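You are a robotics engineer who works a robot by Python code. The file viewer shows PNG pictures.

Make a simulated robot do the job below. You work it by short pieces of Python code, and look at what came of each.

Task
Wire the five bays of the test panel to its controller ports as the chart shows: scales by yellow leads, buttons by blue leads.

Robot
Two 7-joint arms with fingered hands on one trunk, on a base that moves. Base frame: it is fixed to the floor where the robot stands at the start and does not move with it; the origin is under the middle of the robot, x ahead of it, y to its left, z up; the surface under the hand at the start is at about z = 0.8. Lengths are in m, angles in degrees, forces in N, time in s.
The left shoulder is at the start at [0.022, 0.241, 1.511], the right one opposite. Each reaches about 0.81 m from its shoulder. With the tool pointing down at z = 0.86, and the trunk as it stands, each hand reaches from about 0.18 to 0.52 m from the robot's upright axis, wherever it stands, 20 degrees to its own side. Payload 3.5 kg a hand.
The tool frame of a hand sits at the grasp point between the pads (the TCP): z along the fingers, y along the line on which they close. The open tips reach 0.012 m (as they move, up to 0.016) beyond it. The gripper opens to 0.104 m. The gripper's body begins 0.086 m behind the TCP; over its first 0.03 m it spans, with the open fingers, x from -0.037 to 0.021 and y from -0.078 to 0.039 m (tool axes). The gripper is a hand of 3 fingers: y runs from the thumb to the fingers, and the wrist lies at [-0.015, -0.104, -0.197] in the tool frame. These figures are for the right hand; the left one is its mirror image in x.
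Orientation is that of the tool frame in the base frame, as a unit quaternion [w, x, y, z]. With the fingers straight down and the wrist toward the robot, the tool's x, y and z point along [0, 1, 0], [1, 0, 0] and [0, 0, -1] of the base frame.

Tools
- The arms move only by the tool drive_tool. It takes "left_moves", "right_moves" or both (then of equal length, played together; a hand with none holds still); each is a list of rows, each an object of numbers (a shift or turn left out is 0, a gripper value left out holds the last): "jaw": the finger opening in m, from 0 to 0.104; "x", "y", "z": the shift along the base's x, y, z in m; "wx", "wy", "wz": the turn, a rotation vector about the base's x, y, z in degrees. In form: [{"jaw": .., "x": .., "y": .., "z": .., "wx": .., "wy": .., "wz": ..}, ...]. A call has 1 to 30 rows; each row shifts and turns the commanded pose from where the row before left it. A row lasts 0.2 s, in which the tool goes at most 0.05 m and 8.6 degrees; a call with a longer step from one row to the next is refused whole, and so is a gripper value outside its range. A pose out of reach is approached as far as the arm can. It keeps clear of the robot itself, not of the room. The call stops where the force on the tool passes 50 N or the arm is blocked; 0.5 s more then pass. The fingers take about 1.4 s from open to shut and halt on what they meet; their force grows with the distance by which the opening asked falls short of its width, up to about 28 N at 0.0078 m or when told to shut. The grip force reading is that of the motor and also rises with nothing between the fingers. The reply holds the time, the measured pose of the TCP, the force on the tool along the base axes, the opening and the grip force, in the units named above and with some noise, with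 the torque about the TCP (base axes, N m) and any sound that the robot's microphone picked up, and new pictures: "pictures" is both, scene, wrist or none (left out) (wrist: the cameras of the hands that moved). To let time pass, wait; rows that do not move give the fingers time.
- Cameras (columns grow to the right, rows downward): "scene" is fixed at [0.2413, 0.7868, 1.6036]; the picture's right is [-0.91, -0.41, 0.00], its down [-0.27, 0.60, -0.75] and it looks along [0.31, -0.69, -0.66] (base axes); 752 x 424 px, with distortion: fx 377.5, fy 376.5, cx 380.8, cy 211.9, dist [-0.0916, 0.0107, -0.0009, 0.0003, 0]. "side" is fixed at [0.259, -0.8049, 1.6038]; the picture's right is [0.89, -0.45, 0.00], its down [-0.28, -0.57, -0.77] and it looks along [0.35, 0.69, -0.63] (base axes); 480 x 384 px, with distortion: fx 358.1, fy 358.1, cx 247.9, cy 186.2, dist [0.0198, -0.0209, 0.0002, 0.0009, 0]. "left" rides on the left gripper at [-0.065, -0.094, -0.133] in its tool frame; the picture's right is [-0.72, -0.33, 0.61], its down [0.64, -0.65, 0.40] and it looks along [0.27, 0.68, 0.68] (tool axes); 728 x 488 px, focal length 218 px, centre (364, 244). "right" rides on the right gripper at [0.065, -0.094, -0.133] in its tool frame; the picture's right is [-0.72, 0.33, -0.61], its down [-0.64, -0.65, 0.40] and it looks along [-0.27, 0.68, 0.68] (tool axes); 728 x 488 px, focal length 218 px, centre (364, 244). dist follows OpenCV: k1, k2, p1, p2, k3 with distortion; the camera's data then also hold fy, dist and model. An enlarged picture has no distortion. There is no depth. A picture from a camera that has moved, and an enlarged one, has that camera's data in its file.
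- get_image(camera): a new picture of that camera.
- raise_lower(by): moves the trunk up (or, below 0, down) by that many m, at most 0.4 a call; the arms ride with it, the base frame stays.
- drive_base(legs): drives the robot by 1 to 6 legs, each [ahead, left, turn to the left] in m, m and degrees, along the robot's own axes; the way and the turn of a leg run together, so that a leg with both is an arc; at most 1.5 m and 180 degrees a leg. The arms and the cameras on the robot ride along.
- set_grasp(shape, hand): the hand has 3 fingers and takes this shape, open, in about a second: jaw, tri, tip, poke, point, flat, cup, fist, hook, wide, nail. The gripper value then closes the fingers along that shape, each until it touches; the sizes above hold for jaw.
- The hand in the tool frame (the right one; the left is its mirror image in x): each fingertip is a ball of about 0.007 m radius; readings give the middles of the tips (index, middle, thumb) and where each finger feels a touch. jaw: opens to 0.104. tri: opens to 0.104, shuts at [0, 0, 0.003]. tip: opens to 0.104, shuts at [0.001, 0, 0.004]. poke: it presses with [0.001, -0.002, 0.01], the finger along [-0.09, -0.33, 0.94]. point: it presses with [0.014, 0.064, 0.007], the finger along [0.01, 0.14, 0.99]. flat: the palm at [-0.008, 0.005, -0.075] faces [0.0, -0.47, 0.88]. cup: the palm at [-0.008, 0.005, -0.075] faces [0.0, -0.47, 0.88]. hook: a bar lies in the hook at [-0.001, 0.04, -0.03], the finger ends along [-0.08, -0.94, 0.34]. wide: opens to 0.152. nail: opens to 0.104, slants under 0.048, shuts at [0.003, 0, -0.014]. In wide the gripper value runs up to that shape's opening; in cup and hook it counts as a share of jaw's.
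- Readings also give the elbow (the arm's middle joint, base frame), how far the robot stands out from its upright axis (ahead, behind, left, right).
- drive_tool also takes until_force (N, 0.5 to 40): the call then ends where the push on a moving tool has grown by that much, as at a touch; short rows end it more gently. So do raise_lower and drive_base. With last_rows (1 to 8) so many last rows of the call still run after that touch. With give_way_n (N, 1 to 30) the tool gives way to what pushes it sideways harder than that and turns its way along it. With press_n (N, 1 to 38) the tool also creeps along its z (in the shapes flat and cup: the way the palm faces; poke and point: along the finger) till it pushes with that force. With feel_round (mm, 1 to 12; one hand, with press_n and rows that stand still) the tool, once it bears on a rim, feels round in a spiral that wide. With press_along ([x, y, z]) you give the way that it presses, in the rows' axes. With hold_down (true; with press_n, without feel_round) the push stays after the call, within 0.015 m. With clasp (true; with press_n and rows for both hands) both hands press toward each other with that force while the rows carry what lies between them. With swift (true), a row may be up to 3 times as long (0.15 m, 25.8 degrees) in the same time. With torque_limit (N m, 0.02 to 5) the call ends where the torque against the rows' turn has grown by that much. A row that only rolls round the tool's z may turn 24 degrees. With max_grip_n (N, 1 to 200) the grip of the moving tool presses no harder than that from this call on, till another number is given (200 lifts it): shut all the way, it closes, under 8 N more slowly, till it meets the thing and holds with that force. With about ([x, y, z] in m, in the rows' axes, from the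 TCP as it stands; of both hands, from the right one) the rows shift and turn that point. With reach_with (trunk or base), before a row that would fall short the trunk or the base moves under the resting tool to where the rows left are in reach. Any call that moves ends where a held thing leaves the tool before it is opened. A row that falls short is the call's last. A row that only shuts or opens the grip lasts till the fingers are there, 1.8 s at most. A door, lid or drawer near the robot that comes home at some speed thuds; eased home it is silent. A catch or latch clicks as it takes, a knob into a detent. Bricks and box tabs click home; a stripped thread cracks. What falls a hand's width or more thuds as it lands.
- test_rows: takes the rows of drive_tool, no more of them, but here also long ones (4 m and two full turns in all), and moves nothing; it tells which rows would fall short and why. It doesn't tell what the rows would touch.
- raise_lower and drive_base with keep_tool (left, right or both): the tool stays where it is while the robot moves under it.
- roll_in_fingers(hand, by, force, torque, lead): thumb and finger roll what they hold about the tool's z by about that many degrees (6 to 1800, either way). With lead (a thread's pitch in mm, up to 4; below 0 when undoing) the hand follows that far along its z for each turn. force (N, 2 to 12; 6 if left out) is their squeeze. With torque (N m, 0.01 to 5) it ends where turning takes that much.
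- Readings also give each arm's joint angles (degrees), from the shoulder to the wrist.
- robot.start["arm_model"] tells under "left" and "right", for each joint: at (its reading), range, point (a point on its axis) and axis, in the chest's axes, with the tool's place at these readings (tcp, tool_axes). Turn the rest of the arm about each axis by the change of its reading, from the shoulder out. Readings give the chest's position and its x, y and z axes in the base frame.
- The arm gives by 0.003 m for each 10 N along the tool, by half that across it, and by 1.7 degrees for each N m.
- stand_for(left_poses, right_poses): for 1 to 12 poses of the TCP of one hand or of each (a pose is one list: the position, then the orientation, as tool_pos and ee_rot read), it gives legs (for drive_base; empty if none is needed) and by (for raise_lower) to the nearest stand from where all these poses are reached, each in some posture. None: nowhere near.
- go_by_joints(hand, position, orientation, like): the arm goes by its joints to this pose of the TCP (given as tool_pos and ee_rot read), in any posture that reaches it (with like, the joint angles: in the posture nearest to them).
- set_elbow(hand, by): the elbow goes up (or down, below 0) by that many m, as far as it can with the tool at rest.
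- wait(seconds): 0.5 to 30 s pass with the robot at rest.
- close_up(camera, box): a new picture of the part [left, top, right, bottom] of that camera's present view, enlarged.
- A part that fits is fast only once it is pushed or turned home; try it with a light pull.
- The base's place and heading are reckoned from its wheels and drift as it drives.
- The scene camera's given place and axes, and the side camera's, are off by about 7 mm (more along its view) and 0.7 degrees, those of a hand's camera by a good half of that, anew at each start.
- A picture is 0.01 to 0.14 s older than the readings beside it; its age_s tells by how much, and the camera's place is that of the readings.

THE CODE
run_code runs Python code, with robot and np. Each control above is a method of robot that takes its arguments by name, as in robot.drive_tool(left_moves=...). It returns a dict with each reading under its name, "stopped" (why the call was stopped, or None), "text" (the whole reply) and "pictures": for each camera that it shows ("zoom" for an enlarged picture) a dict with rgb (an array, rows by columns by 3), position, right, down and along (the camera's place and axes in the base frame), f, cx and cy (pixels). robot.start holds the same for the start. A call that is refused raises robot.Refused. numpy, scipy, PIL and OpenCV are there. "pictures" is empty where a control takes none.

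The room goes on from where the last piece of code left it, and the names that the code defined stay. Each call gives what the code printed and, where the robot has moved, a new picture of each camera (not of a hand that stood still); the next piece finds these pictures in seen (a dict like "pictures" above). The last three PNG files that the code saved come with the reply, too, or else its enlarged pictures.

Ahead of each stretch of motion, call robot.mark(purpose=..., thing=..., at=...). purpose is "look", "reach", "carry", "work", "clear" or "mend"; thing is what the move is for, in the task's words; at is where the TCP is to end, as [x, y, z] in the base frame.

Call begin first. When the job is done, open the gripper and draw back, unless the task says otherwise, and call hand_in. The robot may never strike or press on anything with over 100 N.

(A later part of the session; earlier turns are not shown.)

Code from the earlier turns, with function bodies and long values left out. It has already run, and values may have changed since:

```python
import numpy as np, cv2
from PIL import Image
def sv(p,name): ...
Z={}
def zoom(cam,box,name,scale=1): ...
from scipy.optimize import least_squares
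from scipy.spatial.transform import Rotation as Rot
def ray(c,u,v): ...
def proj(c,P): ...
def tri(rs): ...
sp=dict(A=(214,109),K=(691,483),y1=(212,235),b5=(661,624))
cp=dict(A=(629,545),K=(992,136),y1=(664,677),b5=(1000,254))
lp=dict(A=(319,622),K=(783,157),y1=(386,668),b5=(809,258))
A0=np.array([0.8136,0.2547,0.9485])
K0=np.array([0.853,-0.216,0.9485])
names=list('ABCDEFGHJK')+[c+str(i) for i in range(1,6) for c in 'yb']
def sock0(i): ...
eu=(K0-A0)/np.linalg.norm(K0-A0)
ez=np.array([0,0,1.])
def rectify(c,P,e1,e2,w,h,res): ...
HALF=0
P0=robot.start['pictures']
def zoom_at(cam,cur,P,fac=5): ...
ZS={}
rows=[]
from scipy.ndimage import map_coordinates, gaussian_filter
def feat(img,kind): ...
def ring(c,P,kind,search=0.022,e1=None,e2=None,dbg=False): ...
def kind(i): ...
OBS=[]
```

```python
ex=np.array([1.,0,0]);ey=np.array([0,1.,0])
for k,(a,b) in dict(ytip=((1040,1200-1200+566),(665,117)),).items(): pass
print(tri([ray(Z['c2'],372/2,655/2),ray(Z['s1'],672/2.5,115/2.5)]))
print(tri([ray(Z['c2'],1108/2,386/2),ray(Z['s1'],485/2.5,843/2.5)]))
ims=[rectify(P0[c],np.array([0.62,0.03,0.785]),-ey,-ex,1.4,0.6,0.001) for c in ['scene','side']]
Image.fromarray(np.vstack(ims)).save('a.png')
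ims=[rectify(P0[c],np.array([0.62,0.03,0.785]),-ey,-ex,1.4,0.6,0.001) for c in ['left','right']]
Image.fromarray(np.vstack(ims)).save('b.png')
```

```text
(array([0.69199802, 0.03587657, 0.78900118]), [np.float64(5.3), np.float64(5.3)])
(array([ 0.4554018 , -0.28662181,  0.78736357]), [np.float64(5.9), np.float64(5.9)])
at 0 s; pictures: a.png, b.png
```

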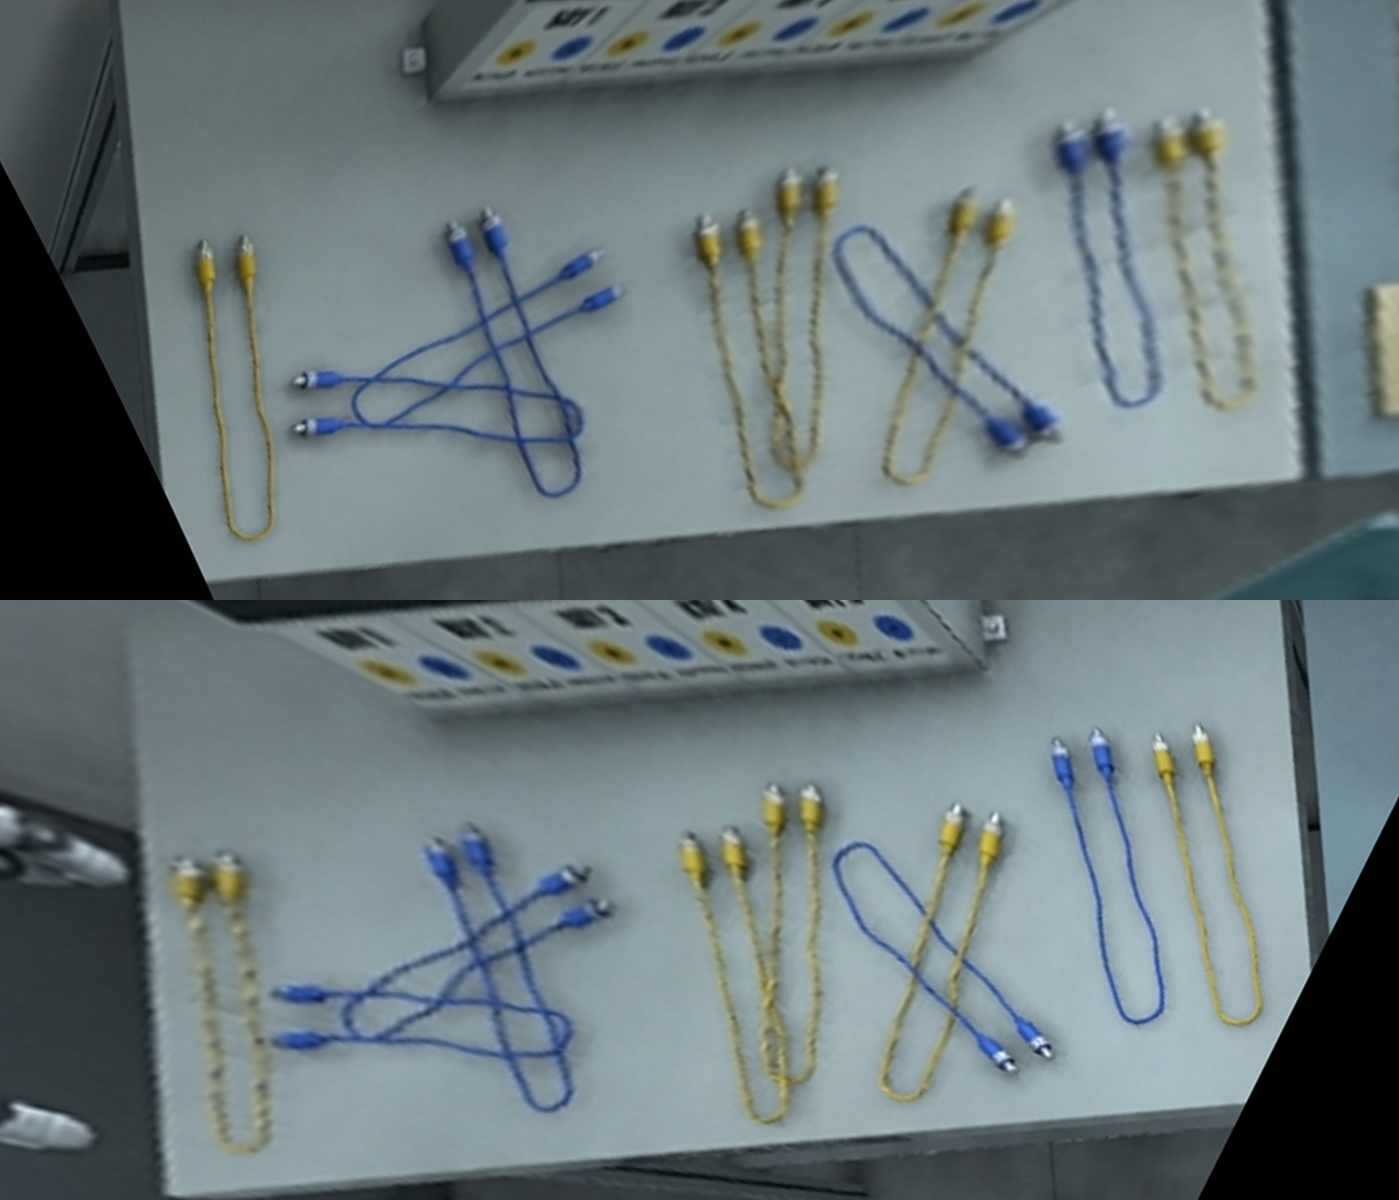

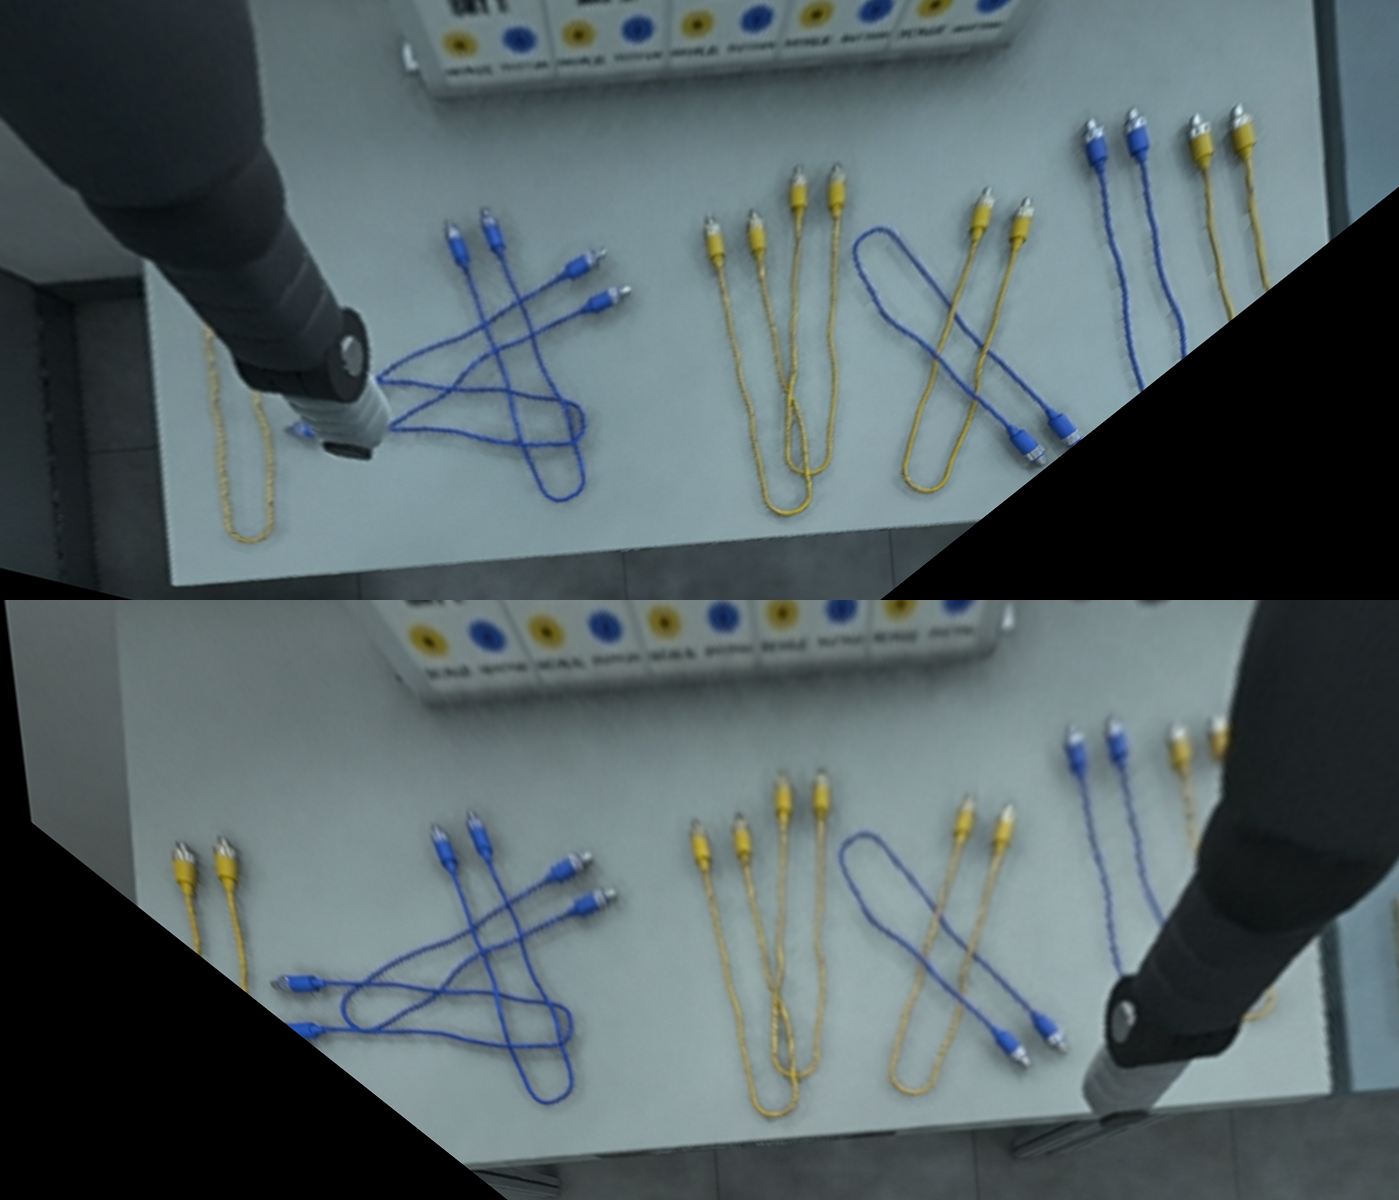

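```python
HALF=1
def px2xy(u,v): return np.array([0.62-(v-299.5)*0.001,0.03-(u-699.5)*0.001,0.785])
Pp=px2xy(735,240)
ims=[]
for cam in ['left','right','scene','side']:
    z=zoom_at(cam,P0[cam],Pp,6)
    ims.append(rectify(z,Pp,-ey,-ex,0.10,0.10,0.00015))
Image.fromarray(np.vstack([np.hstack(ims[:2]),np.hstack(ims[2:])])).save('a.png')
z=zoom('scene',[240,330,330,380],'b',2)
```

```text
b 2911.1 1135.6 -924.3 (421, 752, 3)
at 0 s; pictures: a.png, b.png
```

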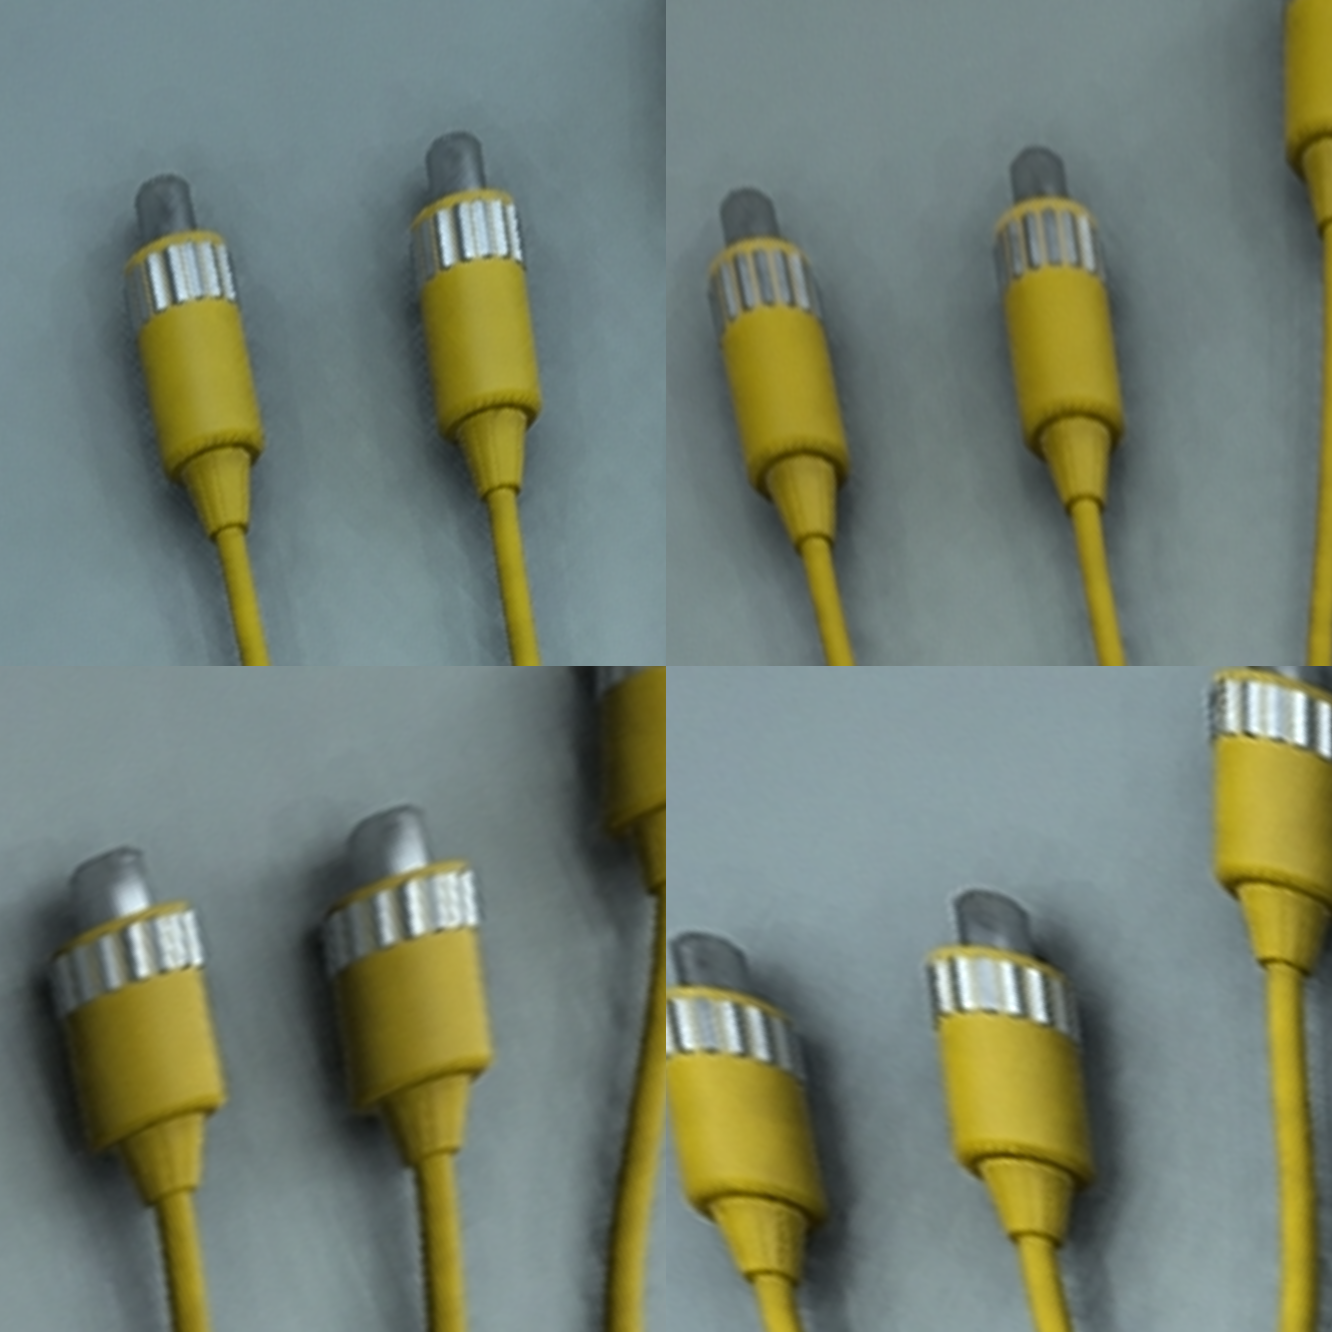

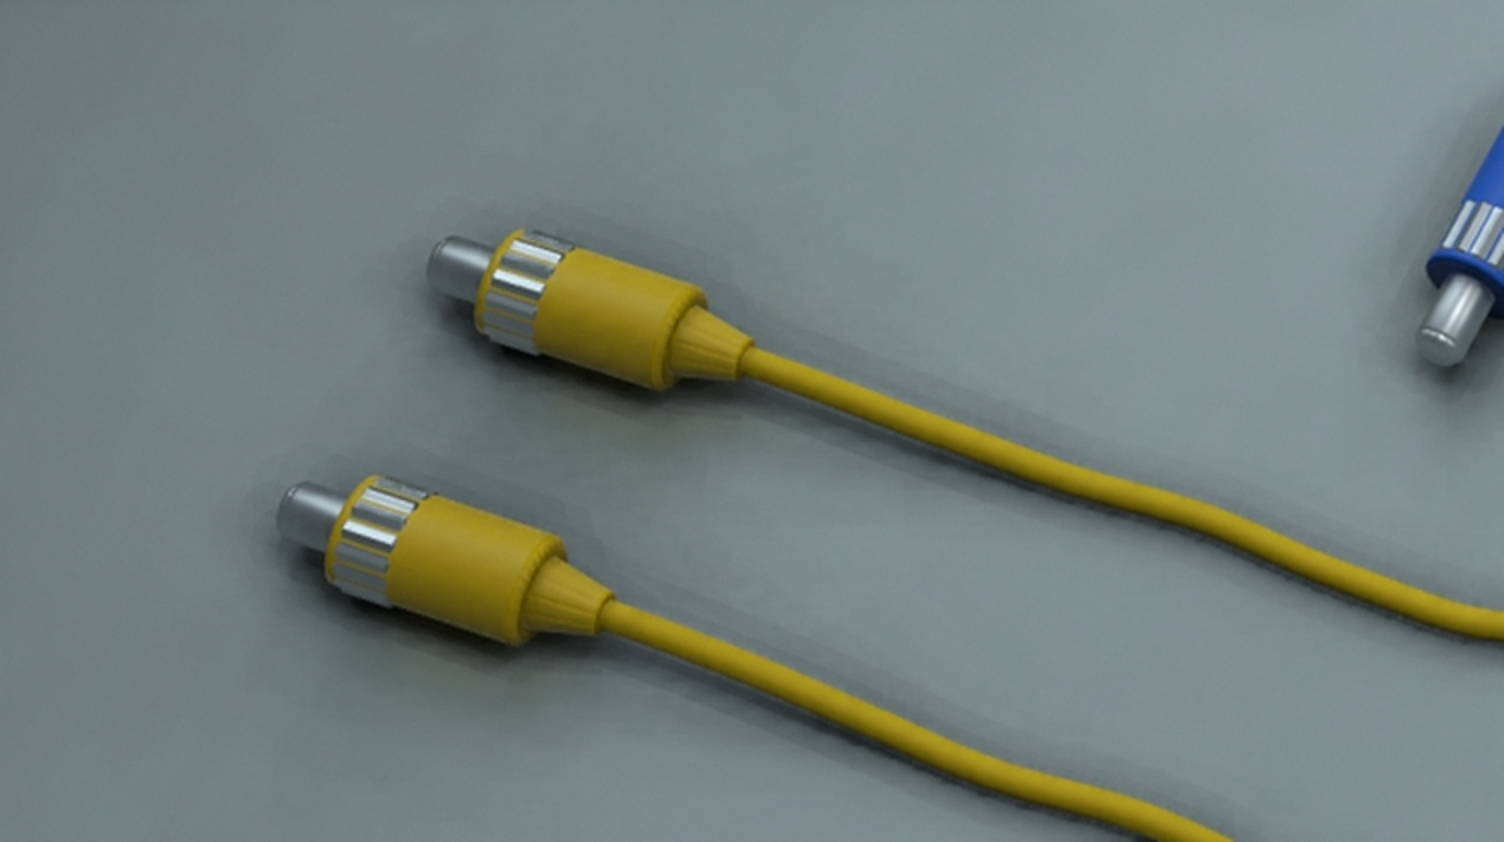

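```python
import time
PL=dict(R=0.0075,Lb=0.032,r0=0.0015,r1=0.0108,Lboot=0.012,rb0=0.0053,rb1=0.0031,Lp=0.012,rp=0.004)
TH=np.linspace(0,2*np.pi,40,endpoint=False)
def segs(g=PL):
    R=g['R'];Lb=g['Lb']
    # s0,r0,s1,r1,value(colour=1, metal=0)
    return [(-Lb-g['Lboot']-0.004,0.002,-Lb-g['Lboot'],0.002,1),(-Lb-g['Lboot'],g['rb1'],-Lb,g['rb0'],1),(-Lb,R-0.001,-Lb+0.001,R,1),(-Lb+0.001,R,-g['r1'],R,1),
            (-g['r1'],R+0.0002,-g['r0'],R+0.0002,0.12),(-g['r0'],R,0,R-0.0007,1),(0,g['rp'],g['Lp']-0.0015,g['rp'],0),(g['Lp']-0.0015,g['rp'],g['Lp'],g['rp']-0.0013,0)]
def basis(d):
    a=np.cross(d,[0,0,1.]) 
    if np.linalg.norm(a)<1e-3: a=np.cross(d,[1.,0,0])
    a/=np.linalg.norm(a); return a,np.cross(a,d)
def render(c,S,d,box,g=PL,ss=3,blur=1.0):
    l,t,w,h=box; im=np.zeros((h*ss,w*ss),np.uint8)
    a,b=basis(d); circ=np.outer(np.cos(TH),a)+np.outer(np.sin(TH),b)
    sc=(c['position']-S)@d; sg=segs(g); front=sc>-0.016
    for (s0,r0,s1,r1,val) in (sg if front else sg[::-1]):
        p0=proj(c,S+s0*d+r0*circ);p1=proj(c,S+s1*d+r1*circ)
        pts=np.round(((np.vstack([p0,p1])-[l,t])*ss-0.5)*16).astype(np.int32)
        cv2.fillConvexPoly(im,cv2.convexHull(pts),int(255*val),cv2.LINE_8,4)
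    im=cv2.resize(im.astype(np.float32)/255,(w,h),interpolation=cv2.INTER_AREA)
    return cv2.GaussianBlur(im,(0,0),blur)
def colourness(img,col):
    f=img.astype(np.float32)
    if col=='y': return ((f[...,0]+f[...,1])/2-f[...,2])/((f[...,0]+f[...,1])/2+15)
    return (f[...,2]-(f[...,0]+f[...,1])/2)/(f[...,2]+15)
def cmask(img,col):
    F=colourness(img,col)
    lo,hi=(0.15,0.45) if col=='y' else (0.25,0.45)
    return np.clip((F-lo)/(hi-lo),0,1)
def hd(a,p=0): return np.array([np.cos(a)*np.cos(p),np.sin(a)*np.cos(p),np.sin(p)])
def virt(c,P,res=0.0003,size=0.09):
    # virtual pinhole view centred on P with about res metres a pixel
    al=P-c['position'];dist=np.linalg.norm(al);al=al/dist
    r=np.cross(al,[0,0,1.]);r/=np.linalg.norm(r);dn=np.cross(al,r);n=int(size/res)
    v=dict(position=c['position'],along=al,right=r,down=dn,f=dist/res,cx=n/2,cy=n/2)
    v['rgb']=rectify(c,P,r,dn,n*res+1e-9,n*res+1e-9,res); return v
def fit_flat(c,C,a,col,z,search=0.02):
    # C: middle of the body, on the plane z
    C=np.array([C[0],C[1],z]); v=virt(c,C,0.0003,0.075+2*search); n=v['rgb'].shape[0]
    M=cmask(v['rgb'],col); best=None; m=int(0.068/0.0003/2)
    for da in np.radians([-16,-8,0,8,16]):
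        T=render(v,C+0.016*hd(a+da),hd(a+da),(n//2-m,n//2-m,2*m,2*m),ss=1)
        R_=cv2.matchTemplate(M,T,cv2.TM_CCORR)-0.5*(T*T).sum()
        iy,ix=np.unravel_index(R_.argmax(),R_.shape)
        if best is None or R_.max()>best[0]: best=(R_.max(),a+da,ix+m,iy+m)
    o,dd=ray(v,best[2]+(n/2-n//2),best[3]+(n/2-n//2)); C=o+dd*(z-o[2])/dd[2]; a=best[1]
    v=virt(c,C,0.0003,0.08); n=v['rgb'].shape[0]; M=cv2.GaussianBlur(cmask(v['rgb'],col),(0,0),1.2)
    def mdl(p): 
        d=hd(a+p[2]*0.03); return render(v,C+np.array([p[0],p[1],0])*0.001+0.016*d,d,(0,0,n,n),blur=1.6)
    W=cv2.dilate((mdl([0,0,0])>0.1).astype(np.uint8),np.ones((15,15)))>0
    p=np.zeros(3)
    for it in range(8):
        r=(mdl(p)-M)[W]; J=np.stack([(mdl(p+e*0.25)-mdl(p-e*0.25))[W]/0.5 for e in np.eye(3)],1)
        w=1/np.sqrt(1+(r/0.4)**2); st=-np.linalg.lstsq(J*w[:,None],r*w,rcond=None)[0]; p+=st
        if abs(st).max()<0.02: break
    return dict(C=C+np.array([p[0],p[1],0])*0.001,a=a+p[2]*0.03,err=float(np.sqrt(np.mean(r**2))),v=v,model=mdl(p))
def overlay(v,model):
    im=v['rgb'].copy(); cs,_=cv2.findContours((model>0.5).astype(np.uint8),cv2.RETR_LIST,cv2.CHAIN_APPROX_NONE)
    cv2.drawContours(im,cs,-1,(255,0,0),1); return im
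# pixel of each body in the rectified pictures (right camera mostly), heading, colour
G={'1a':(184,267,5,'y'),'1b':(226,262,5,'y'),'2a':(443,246,17,'b'),'2b':(480,233,17,'b'),'3a':(570,268,-62,'b'),'3b':(592,303,-65,'b'),
'4a':(300,384,90,'b'),'4b':(298,431,90,'b'),'5a':(701,245,8,'y'),'5b':(742,239,8,'y'),'6a':(783,196,0,'y'),'6b':(821,194,0,'y'),
'7a':(964,220,-15,'y'),'7b':(1004,230,-15,'y'),'8a':(1012,447,-140,'b'),'8b':(1049,429,-140,'b'),'9a':(1076,150,8,'b'),'9b':(1117,140,8,'b'),'10a':(1180,146,8,'y'),'10b':(1220,136,8,'y')}
skip={'left':['1a','1b','4a','4b','8b'],'right':['4b','10b'],'scene':[],'side':[]}
offs={'left':(-0.002,-0.013),'right':(0,0),'scene':(0.003,-0.005),'side':(-0.012,0.01)}
POBS=[];tiles=[];t0=time.time()
for cam in ['scene','side','left','right']:
    row=[]
    for k,(u,v_,a,col) in G.items():
        if k in skip[cam]: row.append(np.zeros((266,266,3),np.uint8)); continue
        P=px2xy(u,v_)+np.array([*offs[cam],0])
        z=zoom_at(cam,P0[cam],P,6)
        f=fit_flat(z,P,np.radians(a),col,0.785,0.016)
        POBS.append((cam,z,k,proj(z,f['C'])[0],f['a'],f['err'])); row.append(overlay(f['v'],f['model']))
        print(cam,k,np.round(f['C'],4),round(np.degrees(f['a']),1),round(f['err'],2))
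    tiles.append(row)
print(time.time()-t0)
big=np.vstack([np.hstack([cv2.resize(t,(190,190)) for t in r[i*10:i*10+10]]) for r in tiles for i in range(2)])
Image.fromarray(big).save('a.png')
```

```text
scene 1a [0.651  0.5248 0.785 ] 6.6 0.16
scene 1b [0.651  0.5248 0.785 ] 6.3 0.16
scene 2a [0.6706 0.2705 0.785 ] 21.7 0.17
scene 2b [0.6831 0.2369 0.785 ] 19.4 0.17
scene 3a [0.6531 0.1497 0.785 ] -58.7 0.15
scene 3b [0.619  0.1277 0.785 ] -65.1 0.15
scene 4a [0.538 0.411 0.785] 92.1 0.18
scene 4b [0.4915 0.4112 0.785 ] 93.9 0.16
scene 5a [0.6747 0.0234 0.785 ] 10.9 0.17
scene 5b [ 0.6808 -0.0172  0.785 ] 7.6 0.17
scene 6a [ 0.7222 -0.0571  0.785 ] -0.5 0.16
scene 6b [ 0.7242 -0.0932  0.785 ] -0.9 0.17
scene 7a [ 0.7018 -0.231   0.785 ] -13.8 0.16
scene 7b [ 0.6922 -0.2683  0.785 ] -13.5 0.16
scene 8a [ 0.4804 -0.2749  0.785 ] -135.9 0.18
scene 8b [ 0.4956 -0.3107  0.785 ] -139.0 0.19
scene 9a [ 0.767  -0.3378  0.785 ] 11.6 0.19
scene 9b [ 0.7765 -0.3762  0.785 ] 11.7 0.2
scene 10a [ 0.7709 -0.4362  0.785 ] 10.6 0.18
scene 10b [ 0.7796 -0.4743  0.785 ] 10.9 0.19
side 1a [0.6374 0.5358 0.785 ] 6.5 0.16
side 1b [0.6419 0.4959 0.785 ] 6.9 0.15
side 2a [0.6577 0.2835 0.785 ] 19.1 0.17
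side 2b [0.6702 0.2485 0.785 ] 20.3 0.16
side 3a [0.64   0.1626 0.785 ] -61.5 0.14
side 3b [0.6062 0.1396 0.785 ] -66.0 0.16
side 4a [0.5259 0.4256 0.785 ] 91.8 0.15
side 4b [0.4796 0.4274 0.785 ] 93.3 0.14
side 5a [0.6624 0.0337 0.785 ] 11.7 0.16
side 5b [ 0.6684 -0.0074  0.785 ] 8.2 0.15
side 6a [ 0.7094 -0.048   0.785 ] 0.6 0.16
side 6b [ 0.7118 -0.0848  0.785 ] 0.3 0.16
side 7a [ 0.6893 -0.2251  0.785 ] -13.7 0.16
side 7b [ 0.6799 -0.2633  0.785 ] -13.0 0.16
side 8a [ 0.4669 -0.2684  0.785 ] -135.3 0.15
side 8b [ 0.4824 -0.3058  0.785 ] -139.3 0.17
side 9a [ 0.7559 -0.3346  0.785 ] 13.7 0.16
side 9b [ 0.7656 -0.3744  0.785 ] 13.5 0.16
side 10a [ 0.76   -0.4357  0.785 ] 12.7 0.15
side 10b [ 0.769  -0.4756  0.785 ] 12.6 0.15
left 2a [0.6712 0.2714 0.785 ] 20.5 0.15
left 2b [0.6841 0.2361 0.785 ] 20.0 0.15
left 3a [0.6524 0.1471 0.785 ] -60.2 0.15
left 3b [0.6176 0.1239 0.785 ] -65.8 0.15
left 5a [0.6754 0.0151 0.785 ] 11.2 0.14
left 5b [ 0.6814 -0.0271  0.785 ] 7.7 0.14
left 6a [ 0.7239 -0.0688  0.785 ] 0.2 0.14
left 6b [ 0.7262 -0.1068  0.785 ] -0.2 0.14
left 7a [ 0.7027 -0.2517  0.785 ] -13.7 0.14
left 7b [ 0.6929 -0.2911  0.785 ] -13.7 0.14
left 8a [ 0.4734 -0.2966  0.785 ] -136.1 0.15
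left 9a [ 0.771 -0.365  0.785] 12.8 0.15
left 9b [ 0.7809 -0.4063  0.785 ] 12.5 0.15
left 10a [ 0.775  -0.4698  0.785 ] 11.4 0.13
left 10b [ 0.7751 -0.4699  0.785 ] 11.3 0.12
right 1a [0.6506 0.5431 0.785 ] 6.4 0.15
right 1b [0.6552 0.5018 0.785 ] 6.3 0.15
right 2a [0.6701 0.2835 0.785 ] 20.3 0.16
right 2b [0.6825 0.248  0.785 ] 20.0 0.15
right 3a [0.651  0.1592 0.785 ] -60.9 0.14
right 3b [0.6164 0.1361 0.785 ] -65.8 0.15
right 4a [0.5359 0.4292 0.785 ] 91.7 0.15
right 5a [0.6734 0.0274 0.785 ] 11.5 0.14
right 5b [ 0.6793 -0.0147  0.785 ] 8.2 0.14
right 6a [ 0.7212 -0.056   0.785 ] 0.5 0.15
right 6b [ 0.7233 -0.0938  0.785 ] 0.4 0.14
right 7a [ 0.6996 -0.2376  0.785 ] -13.5 0.14
right 7b [ 0.6898 -0.2766  0.785 ] -13.2 0.14
right 8a [ 0.4725 -0.2835  0.785 ] -135.8 0.14
right 8b [ 0.488  -0.3214  0.785 ] -139.1 0.14
right 9a [ 0.7665 -0.3489  0.785 ] 13.2 0.14
right 9b [ 0.7761 -0.3895  0.785 ] 13.3 0.15
right 10a [ 0.7699 -0.4521  0.785 ] 12.3 0.15
100.25555419921875
at 0 s; pictures: a.png
```

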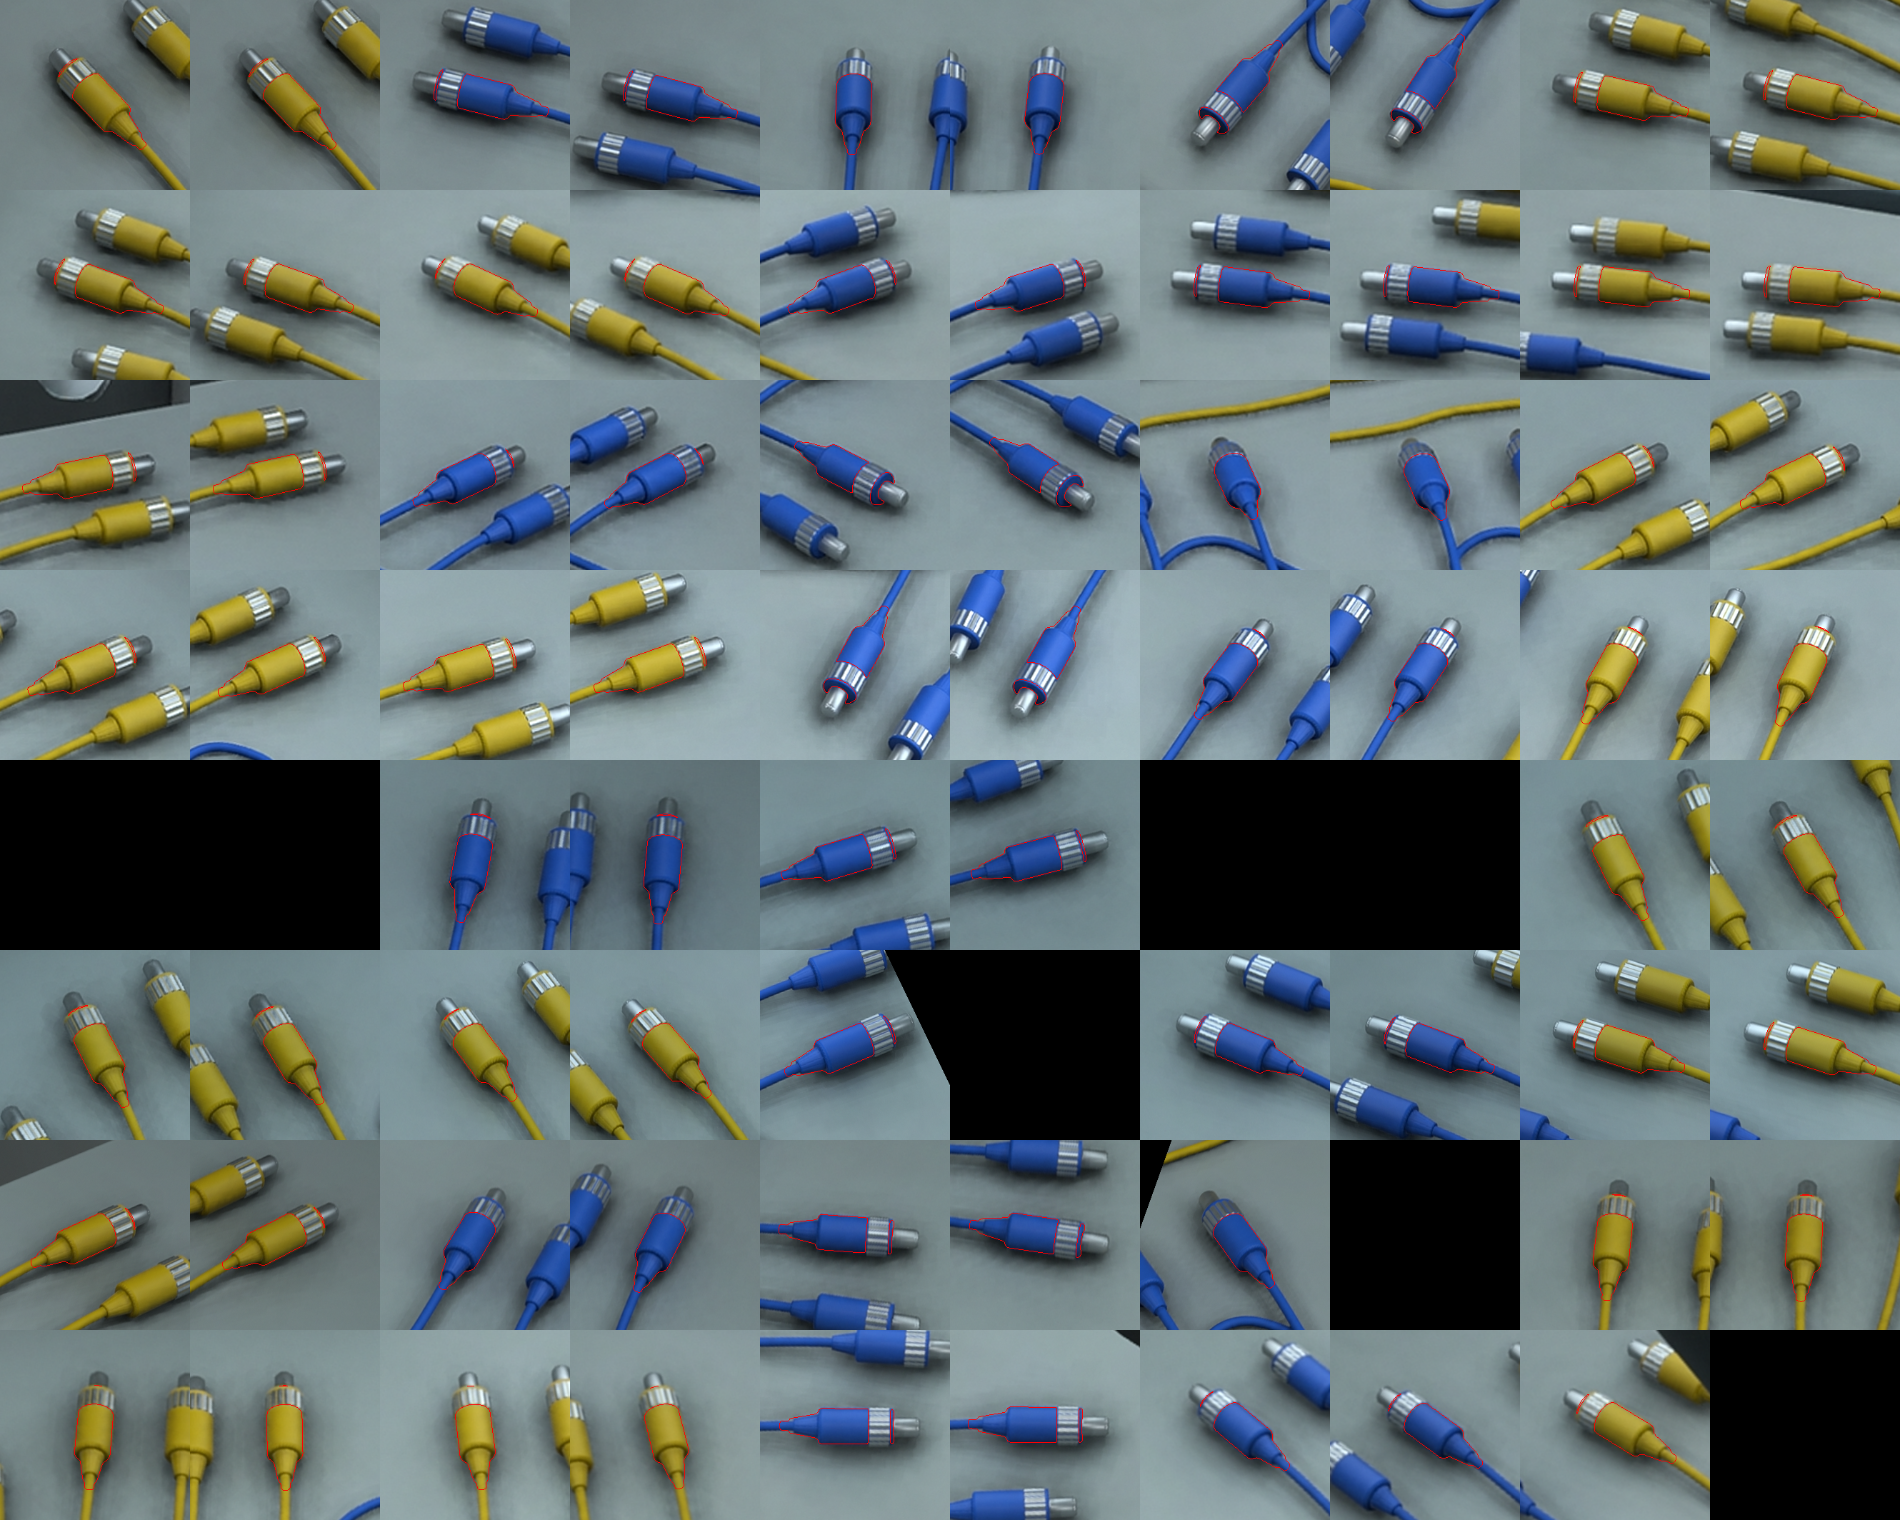

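```python
OBS=[]
for (cam,j),c in ZS.items():
    for i in [[0,1,2],[3,4,5,6],[7,8,9]][j]:
        for k in (i,i+10):
            d=ring(c,sock0(k),kind(k))
            if d and d['score']>0.7: OBS.append((cam,c,k,d['uv']))
POBS=[o for o in POBS if (o[0],o[2]) not in [('scene','1b'),('left','10b')]]
CAMS=['scene','side','left','right']; keys=list(G)
def corr(c,x):
    # x: shift (m) and turn (rad), both in the camera's own axes
    B=np.stack([c['right'],c['down'],c['along']],1); U,_,Vt=np.linalg.svd(B); B=U@Vt
    B2=B@Rot.from_rotvec(x[3:6]).as_matrix()
    o=dict(c); o['position']=np.array(c['position'])+B@x[:3]; o['right'],o['down'],o['along']=B2.T
    return o
def sockp(pp,i):
    # pp: centre x,y, z of upper row, yaw, pitch of sockets, row gap
    n=hd(pp[3]); e=np.array([np.sin(pp[3]),-np.cos(pp[3]),0])
    return np.array([pp[0],pp[1],pp[2]-(pp[5] if i>=10 else 0)])+e*pp[4]*((i%10)-4.5)
def res(x):
    X={c:x[6*i:6*i+6] for i,c in enumerate(CAMS)}; pp=x[24:30]; zp=x[30]; pl=x[31:].reshape(-1,2); r=[]
    for cam,c,k,uv in OBS:
        P=sockp(pp,k); r+=list((proj(corr(c,X[cam]),P)[0]-uv)/c['f']*np.linalg.norm(P-c['position'])/0.00012)
    for cam,c,k,uv,a,e in POBS:
        P=np.r_[pl[keys.index(k)],zp]; r+=list((proj(corr(c,X[cam]),P)[0]-uv)/c['f']*np.linalg.norm(P-c['position'])/0.0003)
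    for c in CAMS:
        s=1 if c in('scene','side') else 0.55
        r+=list(X[c][:3]/(np.array([0.004,0.004,0.006])*s))+list(X[c][3:]/(np.radians(0.45)*s))
    return np.array(r)
x0=np.r_[np.zeros(24),0.833,0.02,0.948,0.083,0.0523,0.102,0.785,np.concatenate([px2xy(*G[k][:2])[:2] for k in keys])]
s=least_squares(res,x0,x_scale=0.001)
x=s.x; cov=np.linalg.inv(s.jac.T@s.jac); sd=np.sqrt(np.diag(cov))
for i,c in enumerate(CAMS): print(c,np.round(x[6*i:6*i+3]*1000,1),np.round(np.degrees(x[6*i+3:6*i+6]),2))
print('panel',x[24:31],np.degrees(x[27]),'sd',sd[24:31])
n1=2*len(OBS);n2=2*len(POBS)
print('rms',np.sqrt(np.mean(s.fun[:n1]**2))*0.12,np.sqrt(np.mean(s.fun[n1:n1+n2]**2))*0.3)
XC={c:x[6*i:6*i+6].copy() for i,c in enumerate(CAMS)}; PP=x[24:30].copy(); ZP=x[30]
PLUG={k:dict(C=np.r_[x[31+2*i:33+2*i],ZP],a=np.median([o[4] for o in POBS if o[2]==k]),col=G[k][3]) for i,k in enumerate(keys)}
for k,v in PLUG.items(): print(k,np.round(v['C'],4),round(np.degrees(v['a']),1))
```

```text
scene [-2.9 -1.7 -1. ] [ 0.61  0.79 -0.26]
side [-2.9 -0.5  2.3] [ 0.53  0.18 -0.29]
left [-0.9 -1.2  0.5] [-0.55 -0.08  0.2 ]
right [-0.6  2.  -0.4] [ 0.38  0.12 -0.04]
panel [0.82289574 0.0186102  0.96214159 0.08481079 0.05177015 0.09957259
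 0.81063721] 4.8593003460220725 sd [0.00267224 0.00184077 0.00248286 0.00214979 0.0002226  0.00043144
 0.00299841]
rms 0.045065147087607275 0.15942153496805064
1a [0.6351 0.518  0.8106] 6.5
1b [0.6396 0.4784 0.8106] 6.6
2a [0.6545 0.2689 0.8106] 20.4
2b [0.6667 0.235  0.8106] 20.0
3a [0.6368 0.1496 0.8106] -60.5
3b [0.6036 0.1272 0.8106] -65.8
4a [0.5251 0.4076 0.8106] 91.8
4b [0.4798 0.4079 0.8106] 93.6
5a [0.6586 0.0233 0.8106] 11.3
5b [ 0.6645 -0.017   0.8106] 8.0
6a [ 0.7049 -0.0565  0.8106] 0.4
6b [ 0.707  -0.0927  0.8106] 0.0
7a [ 0.6848 -0.2307  0.8106] -13.7
7b [ 0.6755 -0.2682  0.8106] -13.3
8a [ 0.4667 -0.2751  0.8106] -135.8
8b [ 0.4818 -0.3113  0.8106] -139.1
9a [ 0.7496 -0.3376  0.8106] 13.0
9b [ 0.7589 -0.3766  0.8106] 12.9
10a [ 0.7533 -0.4367  0.8106] 11.9
10b [ 0.762  -0.4757  0.8106] 11.7
at 0 s; pictures: none, as the robot has not moved
```

```python
def Rtool(h,a,th):
    f=hd(a); l=np.cross(ez,f); z=np.sin(th)*f-np.cos(th)*ez; y=l if h=='right' else -l
    return np.stack([np.cross(y,z),y,z],1)
def q_of(R): q=Rot.from_matrix(R).as_quat(); return [float(q[3]),float(q[0]),float(q[1]),float(q[2])]
def R_of(q): return Rot.from_quat([q[1],q[2],q[3],q[0]]).as_matrix()
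def pose(p,R): return [float(v) for v in p]+q_of(R)
for thd in [15,25,35,45]:
    th=np.radians(thd); n=hd(PP[3])
    L=[pose(sockp(PP,i)-0.022*n,Rtool('left',PP[3],th)) for i in (0,4,10,14,15)]+[pose(PLUG[k]['C'],Rtool('left',PLUG[k]['a'],th)) for k in ['1a','2b','3a','4a','4b','5a']]
    Rr=[pose(sockp(PP,i)-0.022*n,Rtool('right',PP[3],th)) for i in (5,9,14,19)]+[pose(PLUG[k]['C'],Rtool('right',PLUG[k]['a'],th)) for k in ['6a','7a','9a','10b']]
    r=robot.stand_for(left_poses=L,right_poses=Rr); print(thd,r['text'])
    r=robot.stand_for(left_poses=L[:8],right_poses=Rr); print(thd,'easy',r['text'])
    r=robot.stand_for(right_poses=[pose(PLUG['8a']['C'],Rtool('right',PLUG['8a']['a'],th))]+Rr); print(thd,'8',r['text'])
```

```text
15 legs: None
by: None
15 easy legs: None
by: None
15 8 legs: [[0.225, -0.3, 0.0], [0.0, 0.0, 60.0]]
by: -0.3
25 legs: None
by: None
25 easy legs: None
by: None
25 8 legs: [[0.225, -0.225, 0.0], [0.0, 0.0, 30.0]]
by: -0.3
35 legs: None
by: None
35 easy legs: [[0.15, -0.075, 0.0]]
by: -0.4
35 8 legs: [[0.15, -0.15, 0.0], [0.0, 0.0, 30.0]]
by: -0.4
45 legs: [[0.15, 0.0, 0.0], [0.0, 0.0, 15.0]]
by: -0.4
45 easy legs: [[0.075, 0.0, 0.0]]
by: -0.6
45 8 legs: [[0.15, -0.15, 0.0], [0.0, 0.0, 15.0]]
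by: -0.4
at 0 s; pictures: scene, side
```

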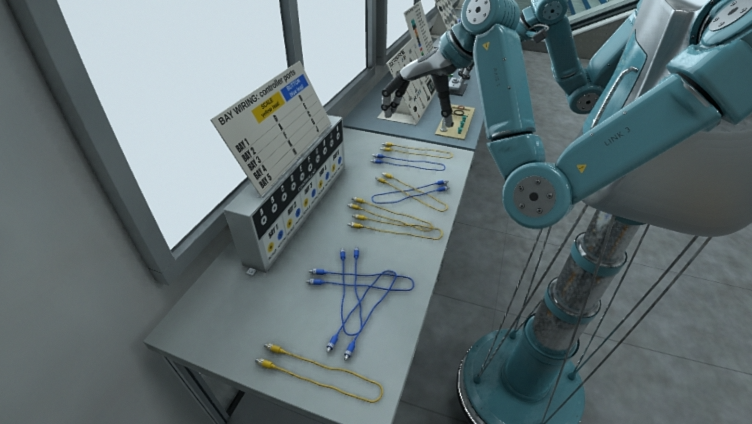

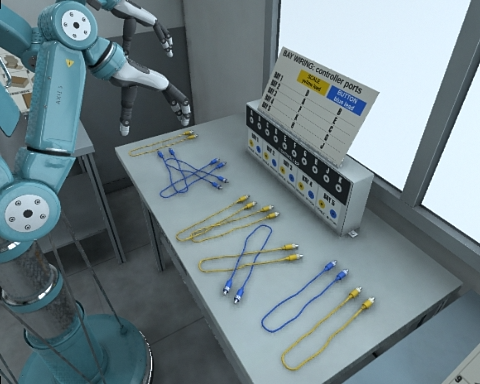

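```python
AM=robot.start['arm_model']
for h in AM:
    for k in ('at','range','point','axis','tcp','tool_axes'): AM[h][k]=np.array(AM[h][k],float)
def rodr(a,t):
    K=np.array([[0,-a[2],a[1]],[a[2],0,-a[0]],[-a[1],a[0],0]]); return np.eye(3)+np.sin(t)*K+(1-np.cos(t))*K@K
def fk(h,q):
    m=AM[h]; R=np.eye(3); t=np.zeros(3); ax=[];pt=[]
    for i in range(7):
        a=m['axis'][i]/np.linalg.norm(m['axis'][i]); p=m['point'][i]
        ax.append(R@a); pt.append(R@p+t)
        Ri=rodr(a,np.radians(q[i]-m['at'][i])); t=t+R@(p-Ri@p); R=R@Ri
    return R@m['tcp']+t,R@m['tool_axes'].T,np.array(ax),np.array(pt)
def ik(h,p,R,q0,iters=60,margin=3,center=0.0):
    m=AM[h]; lo=m['range'][:,0]+margin; hi=m['range'][:,1]-margin; q=np.clip(np.array(q0,float),lo,hi)
    for it in range(iters):
        pp,RR,ax,pt=fk(h,q); e=np.r_[p-pp,0.25*Rot.from_matrix(R@RR.T).as_rotvec()]
        if np.linalg.norm(e)<2e-4: break
        J=np.vstack([np.cross(ax,pp-pt).T,0.25*ax.T]); free=np.ones(7)
        for _ in range(3):
            Jf=J*free; dq=Jf.T@np.linalg.solve(Jf@Jf.T+1e-4*np.eye(6),e)
            bad=((q<=lo+1e-6)&(dq<0))|((q>=hi-1e-6)&(dq>0))
            if not bad.any(): break
            free[bad]=0
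        dq=np.degrees(dq); dq*=min(1,20/max(abs(dq).max(),1e-9)); q=np.clip(q+dq,lo,hi)
    return q,np.linalg.norm(e)
SEEDS=[[40,30,-30,90,0,-60,30],[40,50,-30,70,40,-40,-40],[30,20,0,70,-40,-60,100],[50,60,-60,60,60,30,-60],[50,30,-20,50,-90,40,120],[50,30,-20,50,90,40,-90]]
def best_ik(h,p,R,chp,chR):
    pl=chR.T@(p-chp); Rl=chR.T@R; b=None
    for sd_ in SEEDS:
        q,e=ik(h,pl,Rl,sd_)
        if b is None or e<b[1]: b=(q,e)
        if e<5e-4: break
    return b
def targets(th):
    n=hd(PP[3]); T={}
    for i in range(20): T[names[i]]=(sockp(PP,i)-0.022*n,PP[3])
    for k in PLUG: T[k]=(PLUG[k]['C'],PLUG[k]['a'])
    return T
def report(chp,chR,thd,sel=None):
    T=targets(0)
    for h in ('left','right'):
        out=[]
        for k,(p,a) in T.items():
            if sel and k not in sel: continue
            q,e=best_ik(h,p,Rtool(h,a,np.radians(thd)),chp,chR)
            out.append(k+('' if e<5e-4 else '(%d)'%(e*1000)))
        print(h,' '.join(out))
sel=['A','E','K','y1','y3','b3','b5','1a','2b','3a','4a','5a','6b','7a','8a','9a','10b']
for chx,chz,thd in [(0.15,1.11,35),(0.15,1.11,25),(0.25,1.11,20),(0.25,1.2,20),(0.3,1.2,20),(0.3,1.1,20)]:
    print(chx,chz,thd); report(np.array([chx,-0.03,chz]),Rot.from_euler('z',5,degrees=True).as_matrix(),thd,sel)
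```

```text
0.15 1.11 35
left A E K(74) y1 y3 b3 b5(80) 1a 2b 3a 4a 5a 6b 7a(6) 8a(136) 9a(156) 10b(251)
right A(58) E K y1(63) y3 b3 b5 1a(236) 2b 3a(38) 4a(166) 5a 6b 7a 8a 9a 10b(25)
0.15 1.11 25
left A E K(86) y1 y3 b3(11) b5(90) 1a 2b 3a 4a 5a 6b 7a(31) 8a(154) 9a(173) 10b(257)
right A(74) E(0) K y1(78) y3(2) b3 b5 1a(242) 2b(18) 3a(4) 4a(185) 5a 6b 7a 8a 9a 10b(40)
0.25 1.11 20
left A E K(36) y1 y3 b3 b5(41) 1a 2b 3a 4a(0) 5a 6b 7a 8a(200) 9a(153) 10b(245)
right A(34) E K y1(39) y3 b3 b5 1a(237) 2b 3a 4a(219) 5a 6b 7a 8a(31) 9a 10b
0.25 1.2 20
left A E K(39) y1 y3 b3 b5(48) 1a 2b 3a 4a 5a 6b 7a 8a(179) 9a(146) 10b(222)
right A(34) E K y1(46) y3 b3 b5 1a(248) 2b 3a 4a(239) 5a 6b 7a 8a 9a 10b
0.3 1.2 20
left A E K(3) y1 y3 b3 b5(26) 1a 2b 3a 4a 5a 6b 7a 8a(181) 9a(89) 10b(210)
right A(7) E K y1(31) y3 b3 b5 1a(241) 2b 3a 4a(179) 5a 6b 7a 8a(4) 9a 10b
0.3 1.1 20
left A E K(3) y1 y3 b3 b5(3) 1a 2b 3a 4a(33) 5a 6b 7a 8a(216) 9a(81) 10b(208)
right A(7) E K y1(7) y3 b3 b5 1a(231) 2b 3a 4a(175) 5a 6b 7a 8a(58) 9a 10b
at 0 s; pictures: none, as the robot has not moved
```

```python
def draw(c,polys,scale=2,name='a.png'):
    im=cv2.resize(np.asarray(c['rgb']).astype(np.uint8),None,fx=scale,fy=scale,interpolation=cv2.INTER_CUBIC)
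    for P,col in polys:
        uv=proj(c,P)*scale
        cv2.polylines(im,[np.round(uv*16).astype(np.int32)],False,col,1,cv2.LINE_AA,4)
    Image.fromarray(im).save(name)
def circ(cx,cy,z,r): t=np.linspace(0,2*np.pi,60); return np.c_[cx+r*np.cos(t),cy+r*np.sin(t),z+0*t]
ZT=ZP-0.0073
sc=corr(P0['scene'],XC['scene']); sd_=corr(P0['side'],XC['side'])
def hit(c,u,v,z): o,d=ray(c,u,v); return o+d*(z-o[2])/d[2]
print('edge',hit(sc,393,422,ZT),hit(sc,474,151,ZT),hit(sd_,115,148,ZT),hit(sd_,250,382,ZT))
polys=[(circ(0,0,0.1,0.24),(255,0,0)),(circ(0,0,ZT,0.18),(255,255,0)),(circ(0,0,1.15,0.13),(0,255,0)),(np.array([[0,0,0],[0,0,1.0],[0,0,1.3],[0,0,1.5]]),(255,0,255))]
draw(sc,polys,2,'a.png'); draw(sd_,polys,3,'b.png')
```

```text
edge [0.32910599 0.51182709 0.80333721] [ 0.42782053 -0.59119484  0.80333721] [0.32978371 0.54428139 0.80333721] [ 0.41397449 -0.50848297  0.80333721]
at 0 s; pictures: a.png, b.png
```

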